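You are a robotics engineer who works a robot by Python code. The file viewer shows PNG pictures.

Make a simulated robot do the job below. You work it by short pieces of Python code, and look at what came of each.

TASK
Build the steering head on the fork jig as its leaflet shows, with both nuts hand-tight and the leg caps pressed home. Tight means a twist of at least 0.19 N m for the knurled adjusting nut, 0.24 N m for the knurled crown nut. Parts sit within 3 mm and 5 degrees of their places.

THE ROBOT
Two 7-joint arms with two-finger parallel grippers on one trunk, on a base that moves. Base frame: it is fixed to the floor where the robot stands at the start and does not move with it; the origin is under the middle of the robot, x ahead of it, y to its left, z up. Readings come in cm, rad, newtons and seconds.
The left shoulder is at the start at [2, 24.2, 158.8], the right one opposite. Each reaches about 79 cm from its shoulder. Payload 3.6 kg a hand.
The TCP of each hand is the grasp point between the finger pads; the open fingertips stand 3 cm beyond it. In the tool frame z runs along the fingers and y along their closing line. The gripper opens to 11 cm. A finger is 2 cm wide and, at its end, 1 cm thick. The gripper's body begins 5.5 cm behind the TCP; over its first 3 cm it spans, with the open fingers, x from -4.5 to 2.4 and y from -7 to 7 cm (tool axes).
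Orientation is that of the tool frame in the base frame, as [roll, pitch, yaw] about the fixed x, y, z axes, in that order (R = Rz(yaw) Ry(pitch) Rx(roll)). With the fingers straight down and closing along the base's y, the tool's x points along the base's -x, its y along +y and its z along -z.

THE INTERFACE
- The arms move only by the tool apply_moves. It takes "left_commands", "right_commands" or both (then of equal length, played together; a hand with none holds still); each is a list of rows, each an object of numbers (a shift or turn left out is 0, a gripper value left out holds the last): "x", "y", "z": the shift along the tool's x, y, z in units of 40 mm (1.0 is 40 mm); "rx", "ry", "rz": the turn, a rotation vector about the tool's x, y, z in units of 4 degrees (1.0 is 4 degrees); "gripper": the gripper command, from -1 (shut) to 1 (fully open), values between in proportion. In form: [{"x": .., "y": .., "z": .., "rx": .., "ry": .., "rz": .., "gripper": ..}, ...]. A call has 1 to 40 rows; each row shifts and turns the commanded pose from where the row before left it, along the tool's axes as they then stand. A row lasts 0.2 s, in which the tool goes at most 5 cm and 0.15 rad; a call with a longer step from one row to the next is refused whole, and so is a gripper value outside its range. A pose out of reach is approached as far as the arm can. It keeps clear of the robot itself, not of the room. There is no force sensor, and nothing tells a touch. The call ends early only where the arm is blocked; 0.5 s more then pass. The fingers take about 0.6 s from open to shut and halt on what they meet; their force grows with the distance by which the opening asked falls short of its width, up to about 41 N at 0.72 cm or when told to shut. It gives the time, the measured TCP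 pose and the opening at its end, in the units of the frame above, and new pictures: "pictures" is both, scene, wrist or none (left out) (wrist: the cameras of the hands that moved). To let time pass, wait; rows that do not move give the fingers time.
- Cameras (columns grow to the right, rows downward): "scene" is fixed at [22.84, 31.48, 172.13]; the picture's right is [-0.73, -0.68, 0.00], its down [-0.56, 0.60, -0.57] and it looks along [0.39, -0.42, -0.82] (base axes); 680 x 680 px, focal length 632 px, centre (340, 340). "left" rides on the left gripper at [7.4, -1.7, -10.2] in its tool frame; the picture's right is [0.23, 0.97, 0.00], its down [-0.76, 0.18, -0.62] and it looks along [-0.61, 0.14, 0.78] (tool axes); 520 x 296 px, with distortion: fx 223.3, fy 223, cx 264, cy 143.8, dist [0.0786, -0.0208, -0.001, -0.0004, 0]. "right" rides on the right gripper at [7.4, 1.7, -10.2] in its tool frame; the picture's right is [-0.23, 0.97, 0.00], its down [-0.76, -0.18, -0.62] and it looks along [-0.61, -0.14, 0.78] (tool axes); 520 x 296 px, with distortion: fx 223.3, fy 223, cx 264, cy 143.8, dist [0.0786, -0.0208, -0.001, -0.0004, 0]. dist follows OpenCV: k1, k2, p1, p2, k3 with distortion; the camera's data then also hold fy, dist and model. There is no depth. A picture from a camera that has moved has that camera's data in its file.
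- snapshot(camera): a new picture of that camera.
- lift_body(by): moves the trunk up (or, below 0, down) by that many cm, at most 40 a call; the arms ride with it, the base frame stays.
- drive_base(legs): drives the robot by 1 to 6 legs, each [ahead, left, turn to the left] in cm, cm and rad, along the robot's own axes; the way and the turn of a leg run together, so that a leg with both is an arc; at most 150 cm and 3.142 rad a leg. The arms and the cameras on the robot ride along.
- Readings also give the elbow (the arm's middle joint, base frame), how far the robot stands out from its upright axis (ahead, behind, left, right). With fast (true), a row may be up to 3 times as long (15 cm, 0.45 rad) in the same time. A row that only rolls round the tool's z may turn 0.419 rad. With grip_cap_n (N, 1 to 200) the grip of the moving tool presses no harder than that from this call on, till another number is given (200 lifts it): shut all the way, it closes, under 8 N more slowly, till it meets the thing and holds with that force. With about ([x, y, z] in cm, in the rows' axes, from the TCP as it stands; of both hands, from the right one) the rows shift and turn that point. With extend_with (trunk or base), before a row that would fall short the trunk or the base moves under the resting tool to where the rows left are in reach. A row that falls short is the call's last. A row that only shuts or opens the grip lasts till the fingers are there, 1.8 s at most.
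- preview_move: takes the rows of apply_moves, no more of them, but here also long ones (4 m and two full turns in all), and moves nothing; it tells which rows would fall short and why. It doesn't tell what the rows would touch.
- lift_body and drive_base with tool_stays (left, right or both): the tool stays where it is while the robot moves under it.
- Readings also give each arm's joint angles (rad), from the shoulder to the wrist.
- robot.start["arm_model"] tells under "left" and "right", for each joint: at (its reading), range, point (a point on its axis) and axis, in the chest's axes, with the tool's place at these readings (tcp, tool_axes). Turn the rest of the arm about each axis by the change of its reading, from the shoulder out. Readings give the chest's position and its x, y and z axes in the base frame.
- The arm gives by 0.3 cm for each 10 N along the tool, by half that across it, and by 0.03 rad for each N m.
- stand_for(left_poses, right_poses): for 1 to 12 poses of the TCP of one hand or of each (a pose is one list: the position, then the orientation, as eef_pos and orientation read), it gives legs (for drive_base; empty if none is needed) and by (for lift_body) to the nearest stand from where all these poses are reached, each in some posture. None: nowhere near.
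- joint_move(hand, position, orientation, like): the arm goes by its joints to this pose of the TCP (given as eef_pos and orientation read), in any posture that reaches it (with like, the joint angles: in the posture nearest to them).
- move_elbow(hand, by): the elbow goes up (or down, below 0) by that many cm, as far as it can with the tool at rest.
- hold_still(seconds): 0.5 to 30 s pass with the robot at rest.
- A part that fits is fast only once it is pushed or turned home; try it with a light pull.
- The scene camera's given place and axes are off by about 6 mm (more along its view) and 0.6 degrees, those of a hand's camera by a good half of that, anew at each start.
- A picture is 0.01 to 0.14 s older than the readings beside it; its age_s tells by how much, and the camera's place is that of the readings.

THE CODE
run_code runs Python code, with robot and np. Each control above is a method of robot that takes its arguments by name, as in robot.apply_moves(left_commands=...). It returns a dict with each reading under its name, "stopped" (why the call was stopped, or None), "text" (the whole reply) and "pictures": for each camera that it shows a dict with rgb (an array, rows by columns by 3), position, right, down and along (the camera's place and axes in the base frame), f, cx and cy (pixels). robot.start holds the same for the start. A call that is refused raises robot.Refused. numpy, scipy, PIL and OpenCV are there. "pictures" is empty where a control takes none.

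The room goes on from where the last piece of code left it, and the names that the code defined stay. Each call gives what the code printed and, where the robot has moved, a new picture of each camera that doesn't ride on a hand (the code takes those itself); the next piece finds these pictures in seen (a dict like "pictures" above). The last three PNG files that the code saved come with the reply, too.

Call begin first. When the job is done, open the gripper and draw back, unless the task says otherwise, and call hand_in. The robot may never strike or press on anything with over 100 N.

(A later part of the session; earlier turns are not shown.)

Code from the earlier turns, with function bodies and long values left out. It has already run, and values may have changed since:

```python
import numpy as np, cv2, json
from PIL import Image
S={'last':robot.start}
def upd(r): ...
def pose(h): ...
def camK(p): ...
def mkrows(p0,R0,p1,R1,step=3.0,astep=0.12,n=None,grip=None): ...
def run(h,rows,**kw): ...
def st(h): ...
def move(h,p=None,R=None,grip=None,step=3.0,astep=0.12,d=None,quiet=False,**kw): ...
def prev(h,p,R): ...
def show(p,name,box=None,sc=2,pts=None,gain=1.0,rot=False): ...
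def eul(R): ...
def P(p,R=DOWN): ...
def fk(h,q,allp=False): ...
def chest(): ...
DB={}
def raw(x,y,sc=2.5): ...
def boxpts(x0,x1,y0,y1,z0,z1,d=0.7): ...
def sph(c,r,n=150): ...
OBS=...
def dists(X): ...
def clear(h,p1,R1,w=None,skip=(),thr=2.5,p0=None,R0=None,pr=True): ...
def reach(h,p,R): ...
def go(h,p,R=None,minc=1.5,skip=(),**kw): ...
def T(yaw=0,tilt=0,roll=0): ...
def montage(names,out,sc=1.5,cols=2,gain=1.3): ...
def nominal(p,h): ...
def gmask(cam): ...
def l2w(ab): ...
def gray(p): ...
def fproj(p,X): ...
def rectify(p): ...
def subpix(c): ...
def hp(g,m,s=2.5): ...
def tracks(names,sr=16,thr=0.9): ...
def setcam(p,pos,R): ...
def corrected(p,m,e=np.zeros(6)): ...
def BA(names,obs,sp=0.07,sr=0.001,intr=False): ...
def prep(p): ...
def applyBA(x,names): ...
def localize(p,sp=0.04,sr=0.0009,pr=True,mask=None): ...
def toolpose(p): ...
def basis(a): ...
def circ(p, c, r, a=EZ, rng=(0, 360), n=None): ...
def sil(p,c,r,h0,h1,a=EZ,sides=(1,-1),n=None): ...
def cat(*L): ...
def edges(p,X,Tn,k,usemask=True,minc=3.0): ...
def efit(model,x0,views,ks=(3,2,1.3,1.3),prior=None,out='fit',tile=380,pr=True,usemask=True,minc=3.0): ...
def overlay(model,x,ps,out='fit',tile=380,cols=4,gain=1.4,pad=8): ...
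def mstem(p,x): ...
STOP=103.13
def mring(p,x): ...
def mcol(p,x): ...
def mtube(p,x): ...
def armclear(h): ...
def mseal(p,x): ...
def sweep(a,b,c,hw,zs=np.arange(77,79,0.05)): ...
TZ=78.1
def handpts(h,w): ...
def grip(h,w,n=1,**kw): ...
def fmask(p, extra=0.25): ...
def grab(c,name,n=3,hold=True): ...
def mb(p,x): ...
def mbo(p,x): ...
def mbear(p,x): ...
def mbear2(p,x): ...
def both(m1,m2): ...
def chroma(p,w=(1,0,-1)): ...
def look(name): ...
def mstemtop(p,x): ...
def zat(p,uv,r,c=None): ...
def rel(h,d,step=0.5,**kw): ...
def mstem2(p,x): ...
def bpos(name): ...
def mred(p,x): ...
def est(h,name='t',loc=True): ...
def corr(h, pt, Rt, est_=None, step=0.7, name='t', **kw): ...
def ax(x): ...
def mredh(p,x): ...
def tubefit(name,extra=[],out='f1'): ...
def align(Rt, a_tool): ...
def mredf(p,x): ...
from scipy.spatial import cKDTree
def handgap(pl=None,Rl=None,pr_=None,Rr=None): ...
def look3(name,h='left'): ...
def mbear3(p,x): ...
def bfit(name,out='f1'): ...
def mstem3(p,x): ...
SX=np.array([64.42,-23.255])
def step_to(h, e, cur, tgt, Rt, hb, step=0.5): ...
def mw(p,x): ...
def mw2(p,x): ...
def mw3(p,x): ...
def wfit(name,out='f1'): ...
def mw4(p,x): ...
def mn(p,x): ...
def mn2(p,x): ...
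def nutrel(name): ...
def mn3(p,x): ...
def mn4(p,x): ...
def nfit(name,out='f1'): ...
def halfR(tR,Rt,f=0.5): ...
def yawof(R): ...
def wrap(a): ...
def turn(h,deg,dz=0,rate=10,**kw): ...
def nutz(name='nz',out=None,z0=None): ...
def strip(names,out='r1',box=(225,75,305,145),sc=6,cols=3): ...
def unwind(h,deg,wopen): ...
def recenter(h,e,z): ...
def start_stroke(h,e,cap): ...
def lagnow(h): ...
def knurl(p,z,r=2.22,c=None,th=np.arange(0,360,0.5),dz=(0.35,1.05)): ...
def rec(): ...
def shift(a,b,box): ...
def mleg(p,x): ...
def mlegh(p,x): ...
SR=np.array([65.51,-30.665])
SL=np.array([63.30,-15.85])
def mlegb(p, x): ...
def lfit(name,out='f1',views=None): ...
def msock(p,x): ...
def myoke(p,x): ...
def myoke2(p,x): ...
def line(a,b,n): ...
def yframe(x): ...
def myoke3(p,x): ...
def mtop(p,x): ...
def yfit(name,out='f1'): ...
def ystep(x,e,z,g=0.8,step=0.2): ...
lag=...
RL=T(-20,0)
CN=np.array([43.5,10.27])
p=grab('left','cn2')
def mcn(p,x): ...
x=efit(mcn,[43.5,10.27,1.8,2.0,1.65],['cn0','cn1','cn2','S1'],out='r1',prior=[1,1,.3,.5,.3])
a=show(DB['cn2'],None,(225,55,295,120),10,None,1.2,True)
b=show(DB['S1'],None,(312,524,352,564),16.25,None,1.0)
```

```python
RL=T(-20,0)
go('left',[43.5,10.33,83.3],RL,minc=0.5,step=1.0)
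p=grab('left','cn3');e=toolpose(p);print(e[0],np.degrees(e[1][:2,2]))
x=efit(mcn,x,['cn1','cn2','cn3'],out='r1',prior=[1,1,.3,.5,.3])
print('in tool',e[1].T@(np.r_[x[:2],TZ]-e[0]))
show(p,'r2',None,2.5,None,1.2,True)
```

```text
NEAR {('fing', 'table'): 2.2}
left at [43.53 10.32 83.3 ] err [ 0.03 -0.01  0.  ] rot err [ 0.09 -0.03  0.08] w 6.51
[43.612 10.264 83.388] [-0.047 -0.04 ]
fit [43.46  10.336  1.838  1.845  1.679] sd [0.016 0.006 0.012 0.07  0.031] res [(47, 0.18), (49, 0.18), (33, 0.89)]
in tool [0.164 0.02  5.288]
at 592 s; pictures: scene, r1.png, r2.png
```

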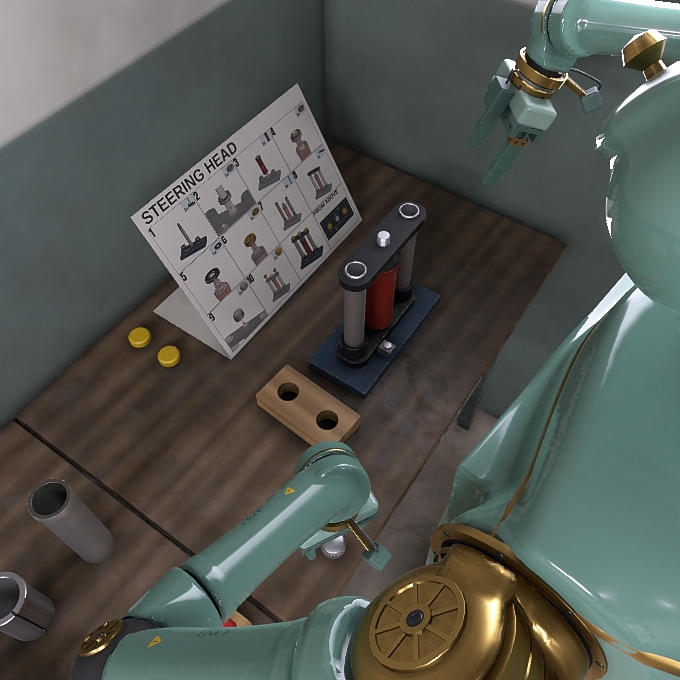

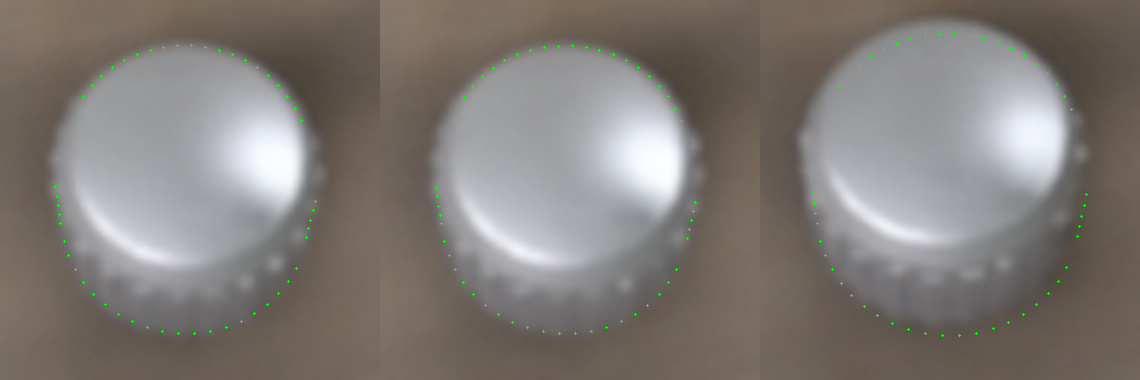

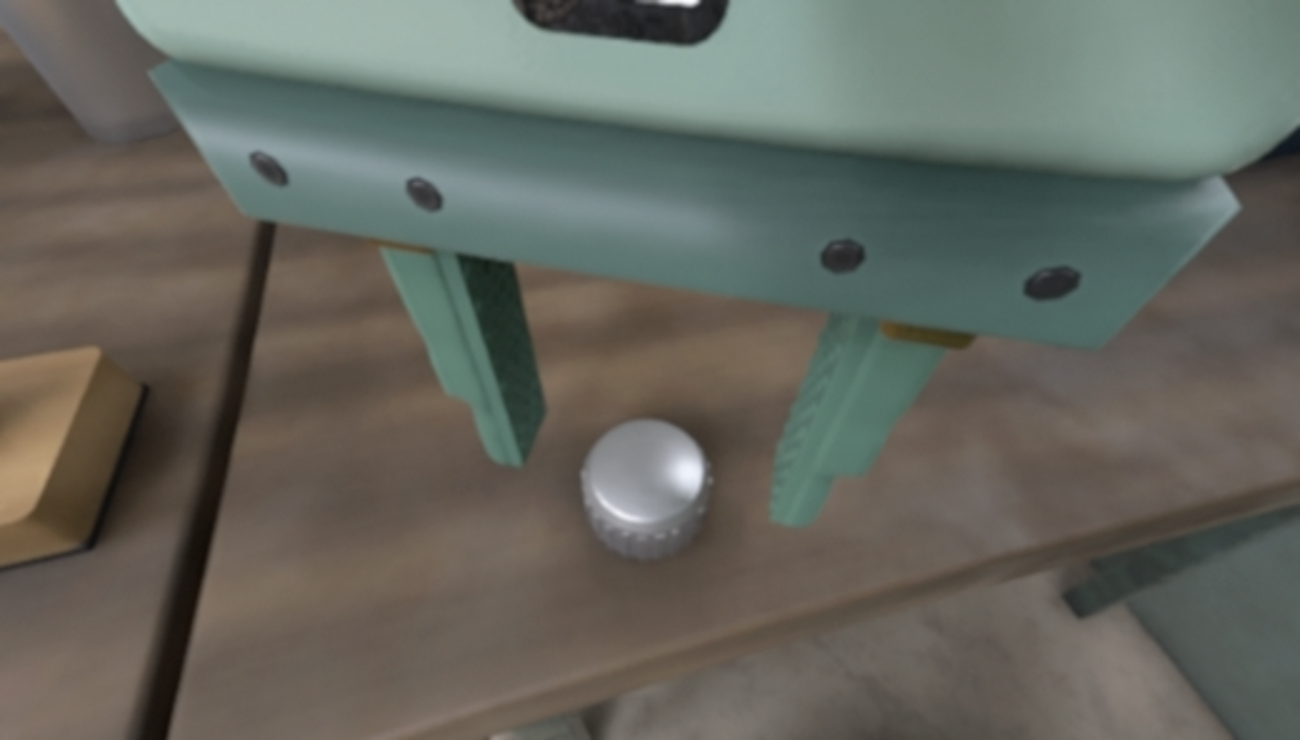

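```python
def mcn3(p,x):
    c=np.array(x[:3])
    return cat(circ(p,c+[0,0,0.05],1.84,rng=(-70,70)),circ(p,c+[0,0,1.78],1.69,rng=(110,250)),sil(p,c,1.84,0.2,1.3,n=5))
for n in ['cn0','cn1','cn2','cn3']:
    e=toolpose(DB[n]);xx=efit(mcn3,[43.5,10.33,78.07],[n],out=None,prior=[1,1,.05]);print(n,'tool',e[0],'in tool',e[1].T@(xx-e[0]))
e=toolpose(DB['cn3']);d=e[1].T@(xx-e[0])
rel('left',np.r_[(xx-e[0])[:2]*0.7,-1.85],0.5)
p=grab('left','cn4');e=toolpose(p);xx=efit(mcn3,[43.5,10.33,78.07],['cn4'],out='r1',prior=[1,1,.05]);print('tool',e[0],np.degrees(e[1][:2,2]),'in tool',e[1].T@(xx-e[0]))
show(p,'r2',None,2.5,None,1.2,True)
```

```text
fit [43.547 10.283 78.038] sd [0.019 0.013 0.057] res [(43, 0.2)]
cn0 tool [43.348 10.248 98.287] in tool [-0.153  0.103 20.249]
fit [43.465 10.347 78.128] sd [0.021 0.009 0.042] res [(46, 0.19)]
cn1 tool [43.367 10.374 85.827] in tool [-0.099  0.008  7.699]
fit [43.476 10.349 78.119] sd [0.019 0.008 0.038] res [(47, 0.14)]
cn2 tool [43.371 10.38  85.832] in tool [-0.106  0.007  7.713]
fit [43.646 10.423 78.17 ] sd [0.017 0.006 0.031] res [(49, 0.17)]
cn3 tool [43.612 10.264 83.388] in tool [0.02  0.166 5.217]
left moved [ 0.07  0.1  -1.7 ] asked [ 0.024  0.111 -1.85 ] now [43.64 10.42 81.65] drot [ 0.01 -0.13 -0.17] w 6.51
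fit [43.406 10.38  78.297] sd [0.018 0.007 0.028] res [(49, 0.23)]
tool [43.456 10.354 81.664] [ 0.027 -0.012] in tool [0.058 0.007 3.366]
at 594 s; pictures: scene, r1.png, r2.png
```

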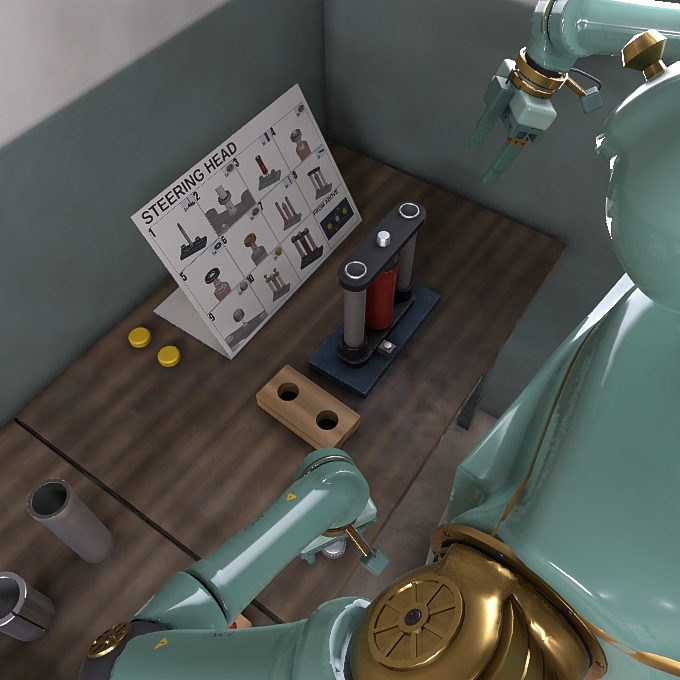

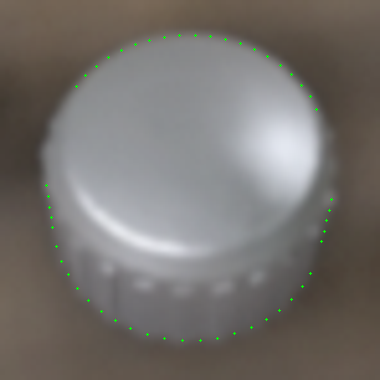

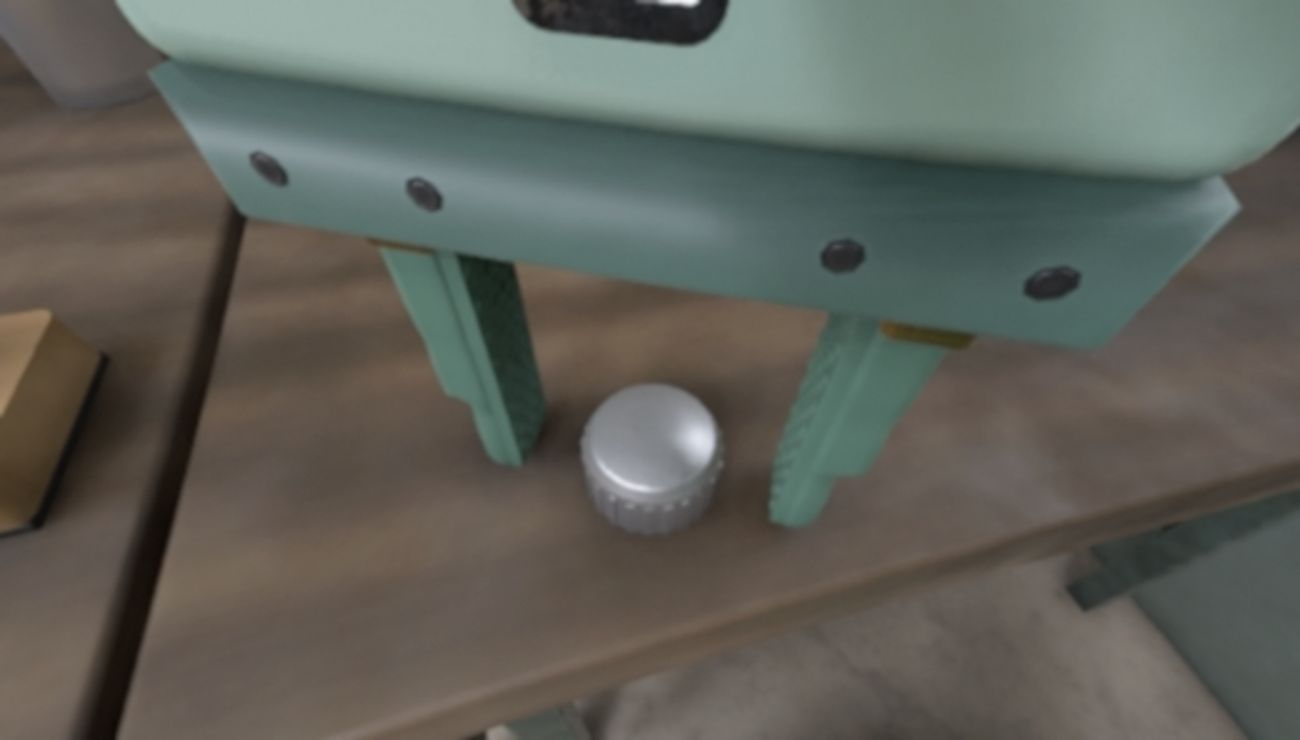

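```python
rel('left',[0,0,-0.17],0.5)
grip('left',4.4)
grip('left',0,grip_cap_n=18)
p=grab('left','cn5');e=toolpose(p);print('tool',e[0])
xx=efit(mcn,[43.45,10.35,1.84,1.9,1.68],['cn5'],out='r1',prior=[1,1,.03,.5,.1]);print('in tool',e[1].T@(np.r_[xx[:2],TZ]-e[0]))
rel('left',[0,0,3],0.7)
p=grab('left','cn6')
strip(['cn4','cn5','cn6'],'r2',box=(220,70,300,155))
```

```text
left moved [ 0.26 -0.09 -0.35] asked [ 0.    0.   -0.17] now [43.66 10.26 81.37] drot [0. 0. 0.] w 6.51
grip 4.4
grip 3.49
tool [43.612 10.372 81.457]
fit [43.562 10.433  1.822  1.951  1.644] sd [0.03  0.011 0.025 0.066 0.035] res [(34, 0.09)]
in tool [0.078 0.043 3.357]
left moved [0.13 0.01 3.04] asked [0 0 3] now [43.77 10.27 84.43] drot [-0.04 -0.11  0.  ] w 3.53
at 599 s; pictures: scene, r1.png, r2.png
```

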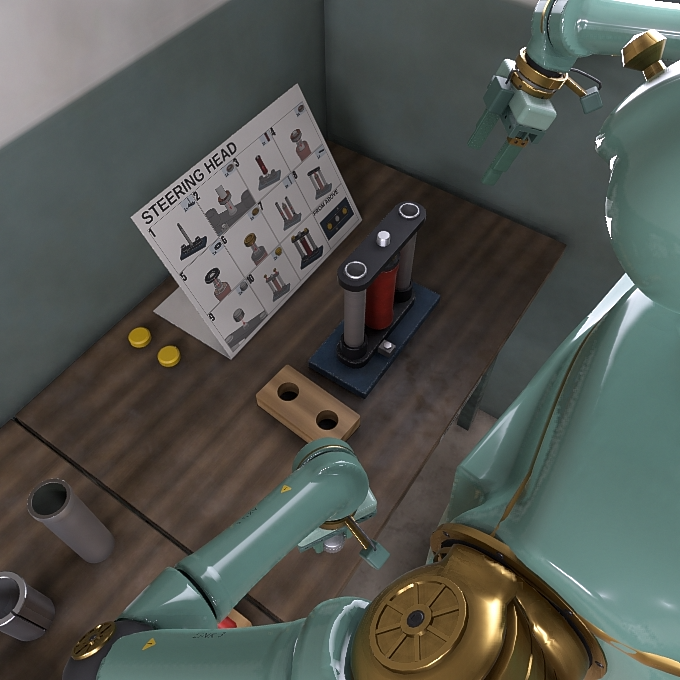

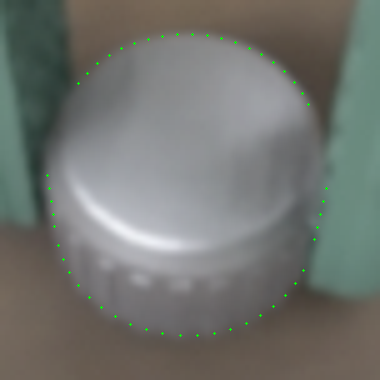

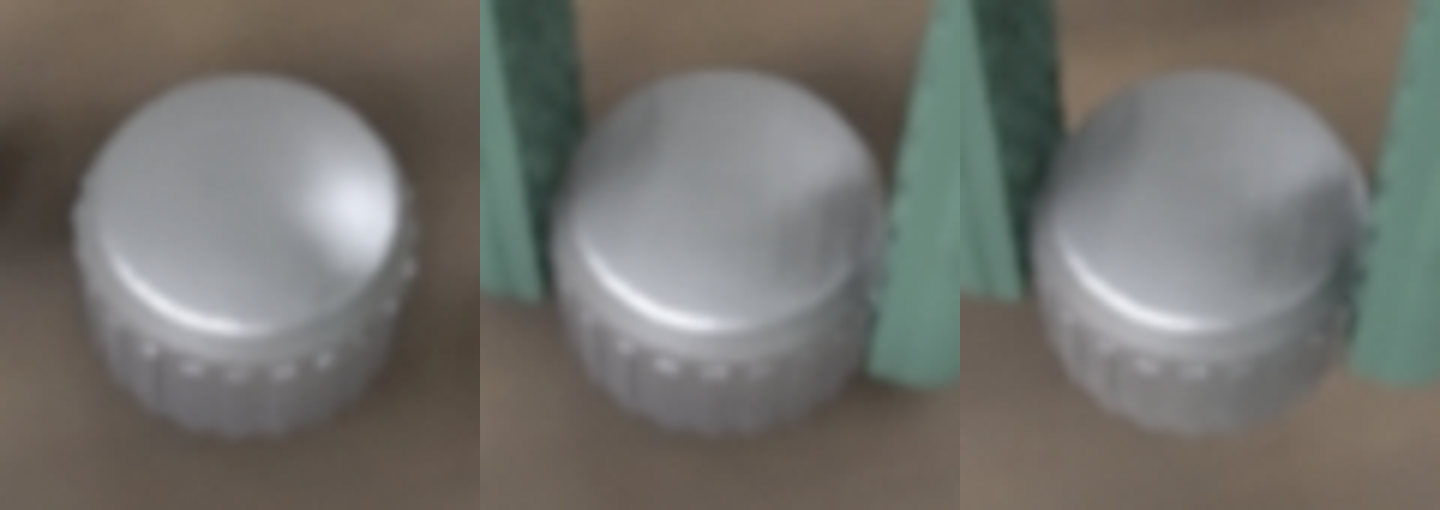

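```python
go('left',[45,11,114],RL,step=3.0)
armclear('left')
go('left',[53,30,116],RL,step=3.0)
go('right',[56,-22,115],T(20,15))
armclear('left');armclear('right');print(handgap())
p=grab('left','cn7');strip(['cn6','cn7'],'r2',box=(220,70,300,155),cols=2)
print(S['last']['text'])
```

```text
left at [ 44.93  10.99 113.96] err [-0.07 -0.01 -0.04] rot err [-0.01  0.07 -0.03] w 3.53
arm left {}
left at [ 52.95  30.37 116.17] err [-0.05  0.37  0.17] rot err [-0.01  0.07 -0.03] w 3.53
right at [ 55.99 -21.75 114.96] err [-0.01  0.25 -0.04] rot err [-0.37 -0.21 -0.08] w 6.98
arm left {}
arm right {}
36.46
time_s: 605.3
left_eef_pos: [52.94, 30.38, 116.14]
left_orientation: [-3.141, -0.001, 2.792]
left_gripper_width: 3.53
left_joint angles: [1.613, 1.264, -1.4, 2.189, 2.375, -2.101, 1.29]
left_elbow: [33.44, 51.11, 130.98]
right_eef_pos: [55.86, -21.91, 115.02]
right_orientation: [-3.137, 0.263, -2.791]
right_gripper_width: 6.98
right_joint angles: [1.852, 1.0, -1.719, 2.316, 1.955, -1.644, 1.485]
right_elbow: [41.0, -50.81, 134.78]
trunk travel left (down, up): [-42.2, 34.1]
robot x, y, heading: [17.43, -2.1, 0.014]
stands out: [41.4, 31.5, 59.8, 55.3]
chest position: [19.74, -1.89, 130.88]
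chest axes: [[0.9981, 0.0102, -0.0607], [-0.0102, 0.9999, -0.0001], [0.0607, 0.0008, 0.9982]]
at 605 s; pictures: scene, r2.png
```

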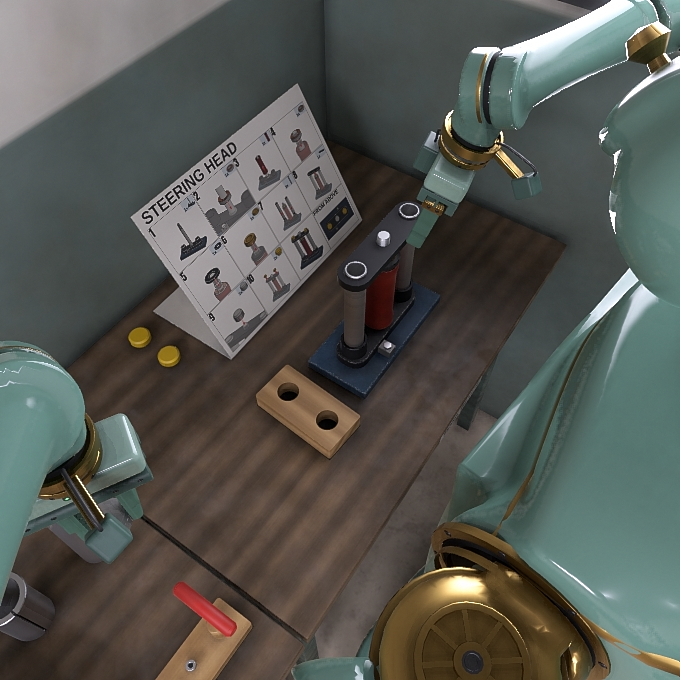

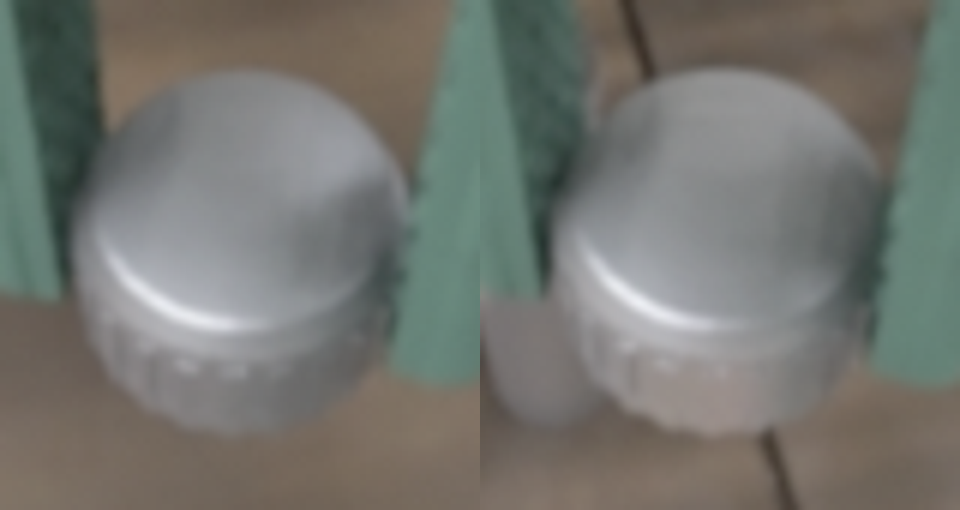

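```python
r=upd(robot.drive_base(legs=[[3.8,-4.3,0],[0,0,-0.555]]));print(r['stopped']);print(r['text'])
armclear('left');armclear('right')
```

```text
None
time_s: 608.5
left_eef_pos: [68.47, 2.17, 115.97]
left_orientation: [3.14, -0.003, 2.232]
left_gripper_width: 3.53
left_joint angles: [1.613, 1.264, -1.4, 2.189, 2.375, -2.101, 1.29]
left_elbow: [63.04, 30.11, 131.17]
right_eef_pos: [43.38, -43.59, 114.99]
right_orientation: [-3.14, 0.262, 2.929]
right_gripper_width: 6.98
right_joint angles: [1.852, 0.998, -1.717, 2.313, 1.958, -1.642, 1.482]
right_elbow: [15.38, -59.87, 134.76]
trunk travel left (down, up): [-42.2, 34.1]
robot x, y, heading: [21.69, -6.06, -0.556]
stands out: [41.4, 31.2, 59.8, 55.3]
chest position: [23.25, -7.36, 130.86]
chest axes: [[0.8493, -0.5244, -0.0607], [0.5254, 0.8509, -0.0003], [0.0518, -0.0317, 0.9982]]
arm left {}
arm right {'wallR': 7.7}
at 608 s; pictures: scene
```

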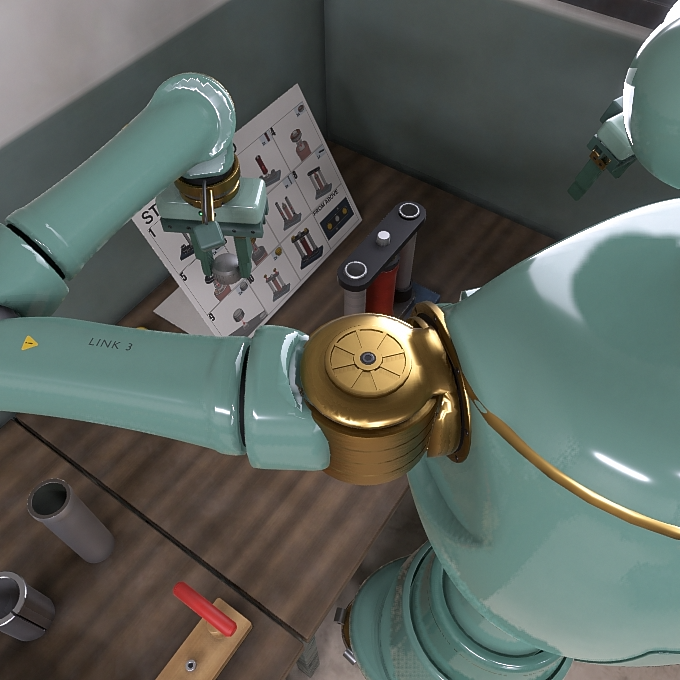

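```python
print(OBS if len(str(OBS))<3000 else list(OBS))
RL=T(-12,0)
print(reach('left',np.r_[SX,110],RL))
p0,R0=pose('left')
rows=mkrows(p0,R0,np.r_[SX,106],RL,4.5,0.14)+[dict(rz=20/4)]*14
print(robot.preview_move(left_commands=rows)['text'])
for PV in [(56.6,-34.4,102.5),(55,-35,103),(54,-35.5,103.5),(53,-36,104)]:
    RV=T(55,53);print(PV,clear('right',PV,RV,w=11,p0=np.array(PV,float),R0=RV))
    H=np.vstack(list(handpts('right',11).values()))@RV.T+PV
    g=[]
    for yaw in range(-12,-300,-15):
        A=np.vstack(list(handpts('left',5.5).values()))@T(yaw,0).T+np.r_[SX,105.3];g.append(round(cKDTree(A).query(H)[0].min(),1))
    print(g)
```

```text
{'stem': ('c', np.float64(64.43), np.float64(-23.26), 1.25, 103.2), 'sockL': ('c', 63.3, -15.87, 2.2, 85), 'sockR': ('c', 65.5, -30.66, 2.2, 85), 'ntube': ('c', 69.8, 33, 2.8, 96), 'nsleeve': ('c', 68.5, 41, 3.2, 88), 'key': ('c', 46, 27, 5, 92), 'chuck': ('c', 60, 58, 11, 88), 'block': ('c', 56.5, -3.2, 5.5, 81), 'red': ('c', np.float64(64.42), np.float64(-23.255), 2.85, 100.6), 'legR': ('c', np.float64(65.51), np.float64(-30.665), 1.66, 102.5), 'legL': ('c', np.float64(63.3), np.float64(-15.85), 1.66, 102.5), 'yokeL': ('c', np.float64(63.3), np.float64(-15.85), 2.65, 102.5), 'yokeR': ('c', np.float64(65.51), np.float64(-30.665), 2.65, 102.5), 'yokeC': ('c', np.float64(64.42), np.float64(-23.255), 4, 102)}
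True
every row is in reach
(56.6, -34.4, 102.5) 2.533781651262341
[np.float64(8.0), np.float64(8.1), np.float64(7.9), np.float64(7.3), np.float64(7.1), np.float64(7.6), np.float64(8.5), np.float64(9.3), np.float64(9.4), np.float64(8.6), np.float64(7.6), np.float64(7.2), np.float64(7.2), np.float64(7.9), np.float64(8.1), np.float64(8.0), np.float64(8.0), np.float64(8.2), np.float64(8.3), np.float64(7.5)]
(55, -35, 103) 3.9327370494283014
[np.float64(8.7), np.float64(8.7), np.float64(8.9), np.float64(8.6), np.float64(8.5), np.float64(8.9), np.float64(9.9), np.float64(10.9), np.float64(10.6), np.float64(9.8), np.float64(9.0), np.float64(8.5), np.float64(8.6), np.float64(8.7), np.float64(8.9), np.float64(9.4), np.float64(9.4), np.float64(9.6), np.float64(9.1), np.float64(8.3)]
(54, -35.5, 103.5) 4.916335213201531
[np.float64(9.3), np.float64(9.3), np.float64(9.4), np.float64(9.5), np.float64(9.4), np.float64(9.8), np.float64(10.6), np.float64(11.3), np.float64(11.4), np.float64(10.4), np.float64(9.8), np.float64(9.3), np.float64(9.3), np.float64(9.3), np.float64(9.4), np.float64(9.9), np.float64(10.4), np.float64(10.5), np.float64(9.7), np.float64(8.8)]
(53, -36, 104) 5.94599287262477
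[np.float64(9.9), np.float64(10.0), np.float64(10.0), np.float64(9.9), np.float64(10.4), np.float64(10.8), np.float64(10.9), np.float64(11.7), np.float64(11.8), np.float64(10.6), np.float64(10.0), np.float64(10.0), np.float64(9.9), np.float64(10.0), np.float64(10.0), np.float64(10.5), np.float64(11.3), np.float64(11.5), np.float64(10.4), np.float64(9.4)]
at 608 s; pictures: scene
```

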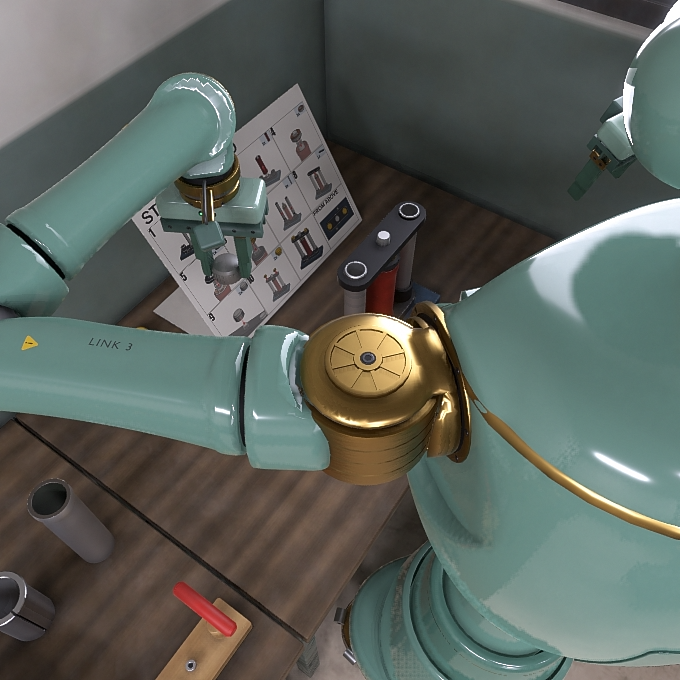

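```python
r=upd(robot.lift_body(by=-4));print(r['stopped'],pose('left')[0],pose('right')[0],chest()[0])
grip('right',11)
RV=T(55,53);PV=np.array([56,-34.7,103.0])
go('right',[51,-39,107],RV);armclear('right')
go('right',PV,RV,step=1.5);armclear('right')
go('left',np.r_[SX,110],RL,step=2.5);armclear('left');print(handgap(),S['last']['left_joint angles'],S['last']['right_joint angles'])
a,b,s=look3('k0');print(toolpose(a)[0])
montage(['k0l','k0r'],'r1',sc=2,cols=1)
```

```text
None [ 68.56   2.2  111.98] [ 43.33 -43.62 111.18] [ 24.03  -7.89 126.96]
grip 10.99
right at [ 51.02 -38.97 107.11] err [0.02 0.03 0.11] rot err [0.01 0.02 0.12] w 10.99
arm right {'wallR': 7.7}
right at [ 56.   -34.68 102.77] err [ 0.    0.02 -0.23] rot err [-0.16  0.18 -0.12] w 10.99
arm right {}
left at [ 64.54 -23.39 110.06] err [ 0.12  -0.135  0.06 ] rot err [ 0.05  0.05 -0.07] w 3.53
arm left {}
10.29 [1.71, 0.44, -1.562, 1.71, 2.26, -1.948, 2.248] [1.19, 0.798, -1.367, 1.864, 2.016, -0.874, -0.501]
[ 64.598 -23.314 110.095]
at 618 s; pictures: scene, r1.png
```

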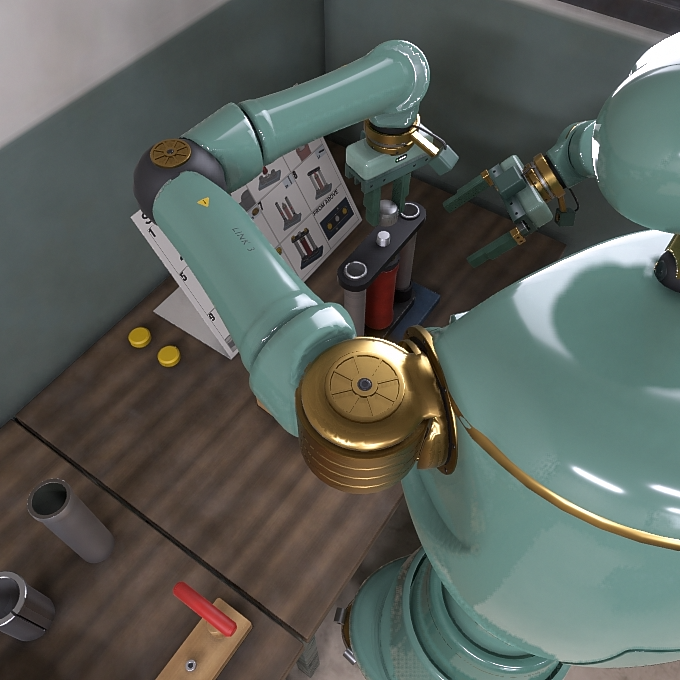

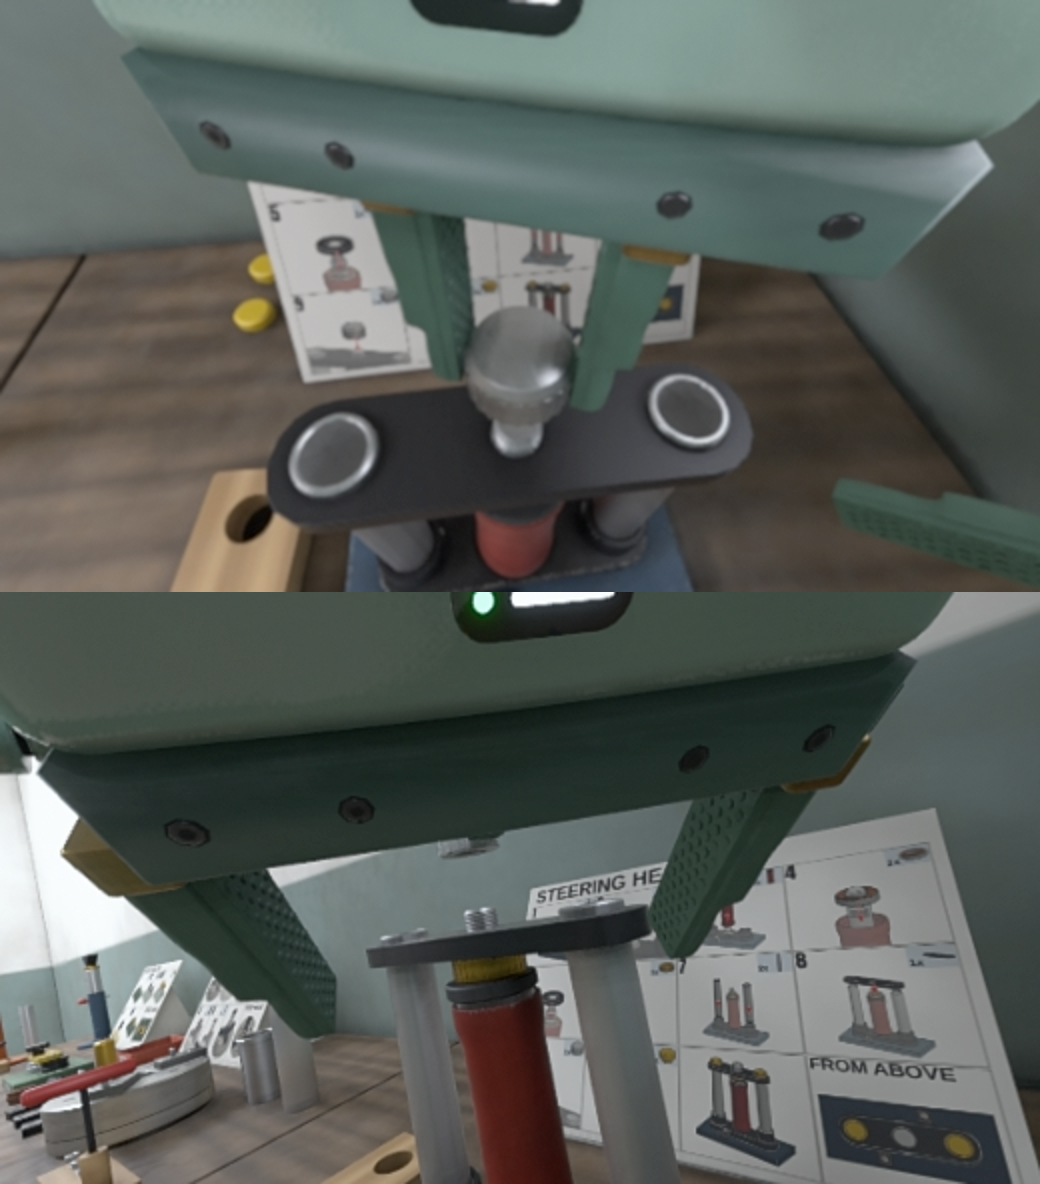

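```python
hb=np.array([0.07,0.04,3.37])
e=toolpose(a);print(e[0]+e[1]@hb)
step_to('left',e,e[0]+e[1]@hb,np.r_[SX,STOP+0.8],RL,hb,0.6)
a,b,s=look3('k1');e=toolpose(a);print('nut bottom est',e[0]+e[1]@hb,np.degrees(e[1][:2,2]),pose('left')[0])
def mstem(p,x):
    c=np.r_[x[:2],STOP]
    return sil(p,c,1.0,-1.0,-0.15,n=8)
def mnutside(p,x):
    c=np.array(x[:3]);return cat(circ(p,c,1.8,rng=(-60,60)),sil(p,c,1.82,0.1,1.2,n=6))
c=e[0]+e[1]@hb
def vis(p,c,R=3.2,sc=9,pts=None,gain=1.3):
    uv=fproj(p,np.array(c)[None])[0];r=R*camK(p)[0][0,0]/np.linalg.norm(np.array(p['position'])-c)
    im=show(p,None,(uv[0]-r,uv[1]-r,uv[0]+r,uv[1]+r),520/(2*r),pts,gain,p['cam']!='scene');return cv2.resize(im,(520,520))
def tri3(a,b,s,c,name='r1',pts=None,R=3.2):
    Image.fromarray(np.hstack([vis(p,c,R,pts=None if pts is None else fproj(p,pts(p))) for p in (a,b,s)])).save(name+'.png')
tri3(a,b,s,np.r_[SX,STOP+0.5],'r1',lambda p:np.vstack([mstem(p,SX)[0],mnutside(p,c)[0],circ(p,np.r_[SX,101.97],1.0,rng=(-90,90))[0]]))
tri3(a,b,s,np.r_[SX,STOP+0.5],'r2')
```

```text
[ 64.527 -23.264 106.725]
nut bottom est [ 64.367 -23.232 103.878] [ 0.079 -0.292] [ 64.38 -23.28 107.24]
at 620 s; pictures: scene, r1.png, r2.png
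```

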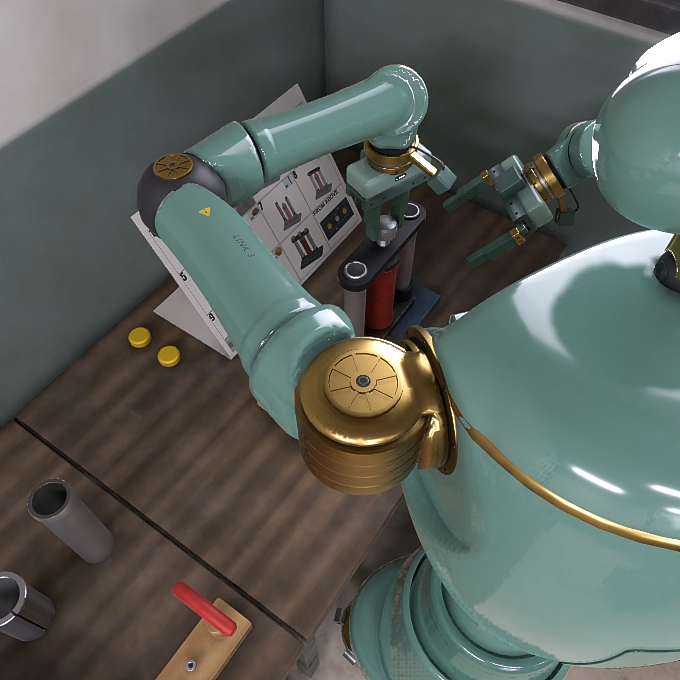

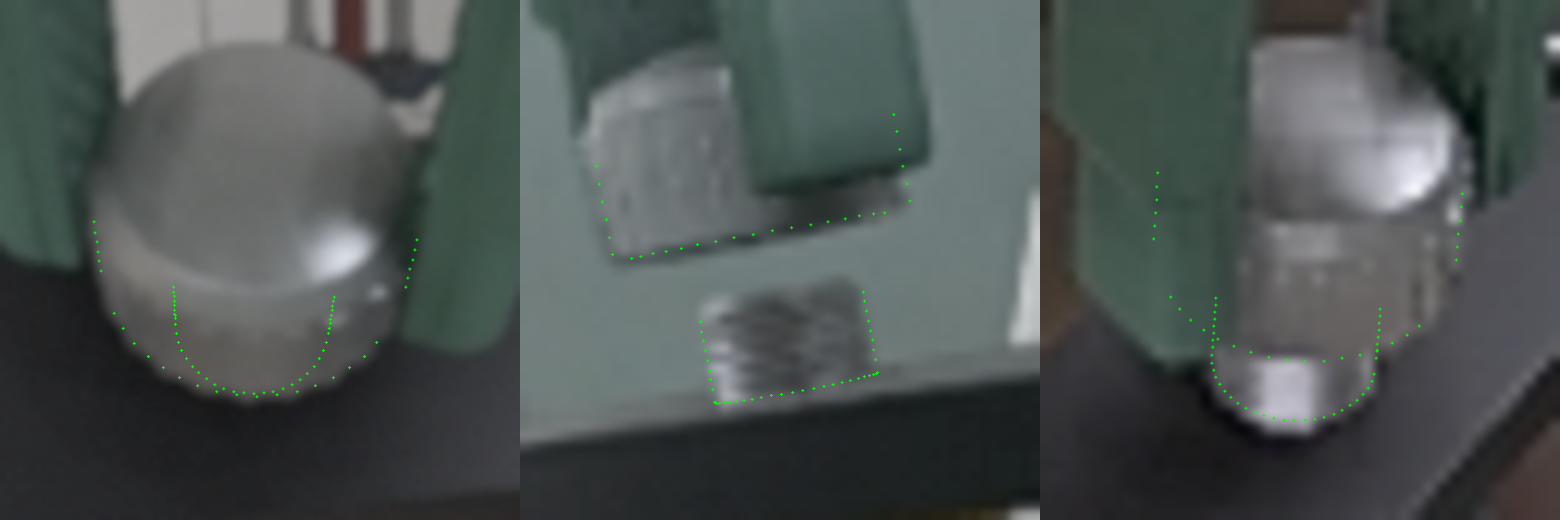

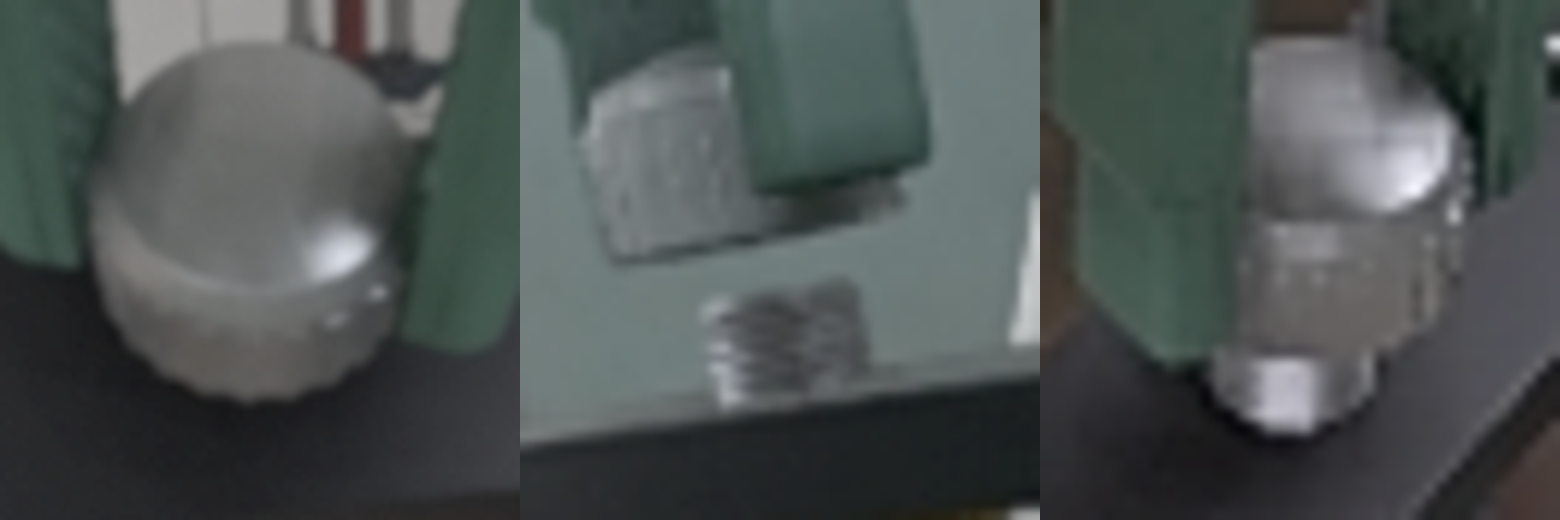

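```python
step_to('left',e,e[0]+e[1]@hb,np.r_[SX+[0.02,-0.01],STOP+0.2],halfR(e[1],RL,0.5),hb,0.3)
a,b,s=look3('k2');e=toolpose(a);c=e[0]+e[1]@hb;print('nut bottom est',c,c[:2]-SX,np.degrees(e[1][:2,2]),pose('left')[0])
ov=lambda p:np.vstack([mstem(p,SX)[0],mnutside(p,c)[0],circ(p,np.r_[SX,101.97],1.0,rng=(-90,90))[0]])
tri3(a,b,s,np.r_[SX,STOP+0.3],'r1',ov)
tri3(a,b,s,np.r_[SX,STOP+0.3],'r2')
```

```text
nut bottom est [ 64.396 -23.359 103.188] [-0.024 -0.104] [0.302 0.025] [ 64.44 -23.35 106.58]
at 621 s; pictures: scene, r1.png, r2.png
```

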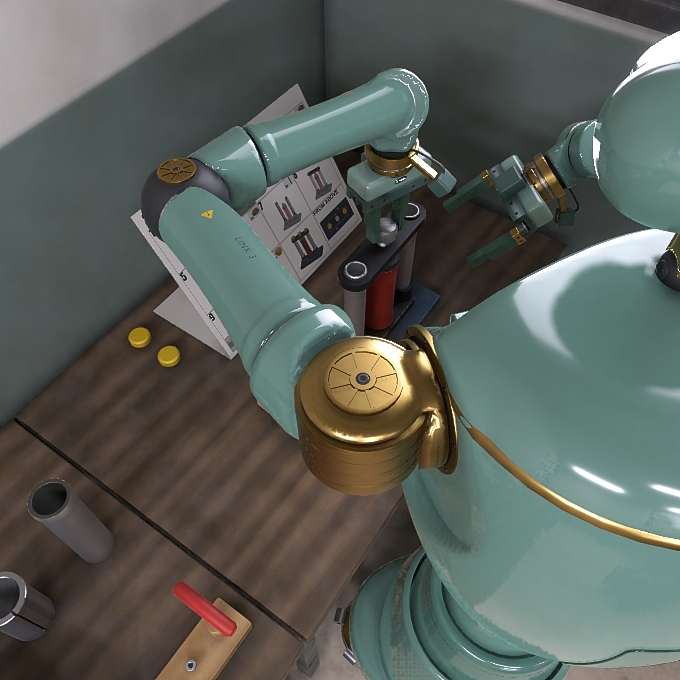

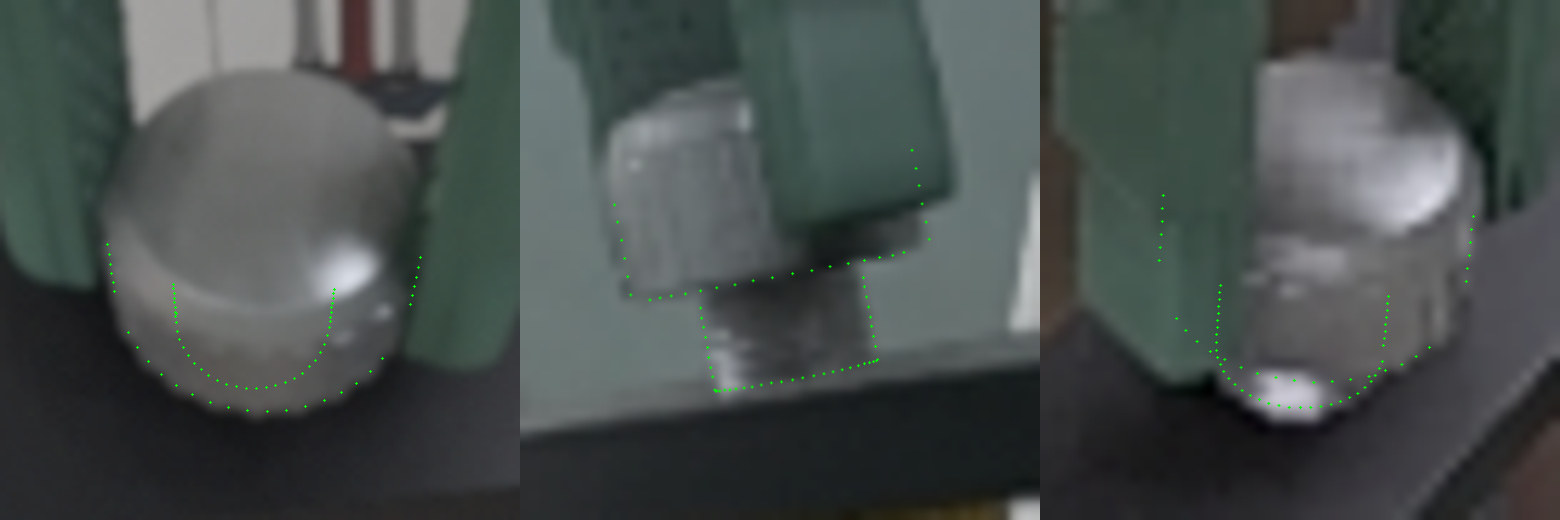

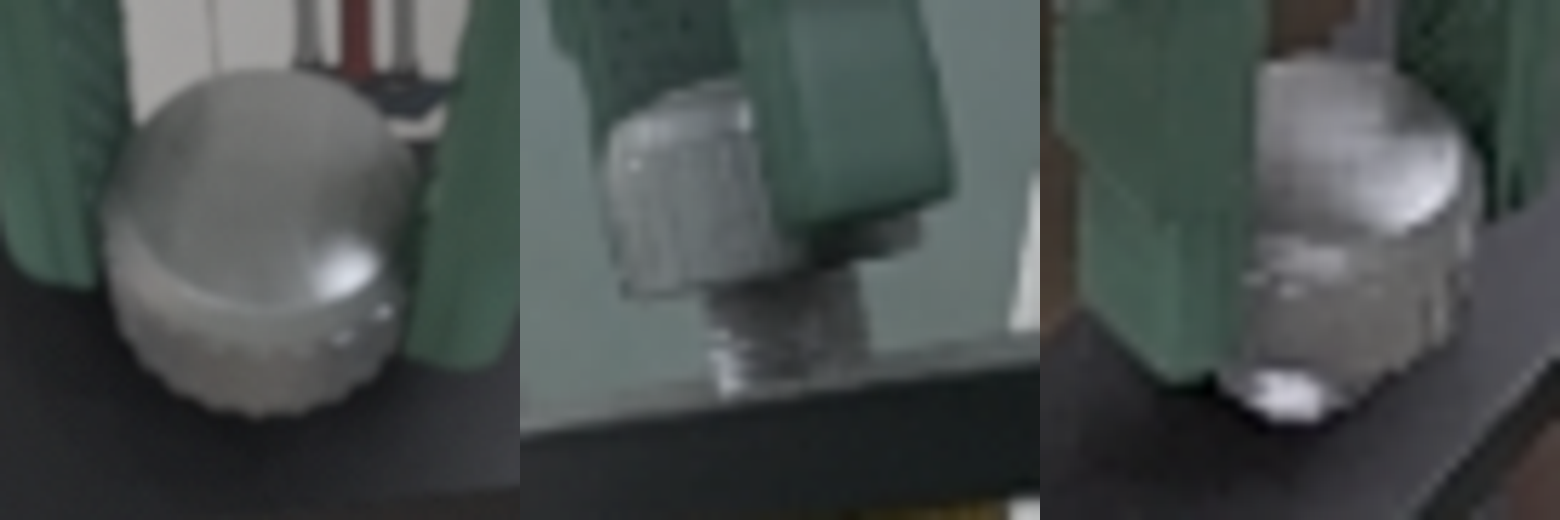

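```python
run('left',mkrows(e[0],e[1],e[0]+[0.11,0.07,-0.25],halfR(e[1],RL,0.5),0.15))
a,b,s=look3('k3');e=toolpose(a);c=e[0]+e[1]@hb;print('nut bottom est',c,c[:2]-SX,np.degrees(e[1][:2,2]),pose('left')[0])
tri3(a,b,s,np.r_[SX,STOP+0.3],'r1',ov)
tri3(a,b,s,np.r_[SX,STOP+0.3],'r2')
```

```text
nut bottom est [ 64.494 -23.221 103.026] [0.074 0.034] [0.272 0.011] [ 64.53 -23.28 106.36]
at 622 s; pictures: scene, r1.png, r2.png
```

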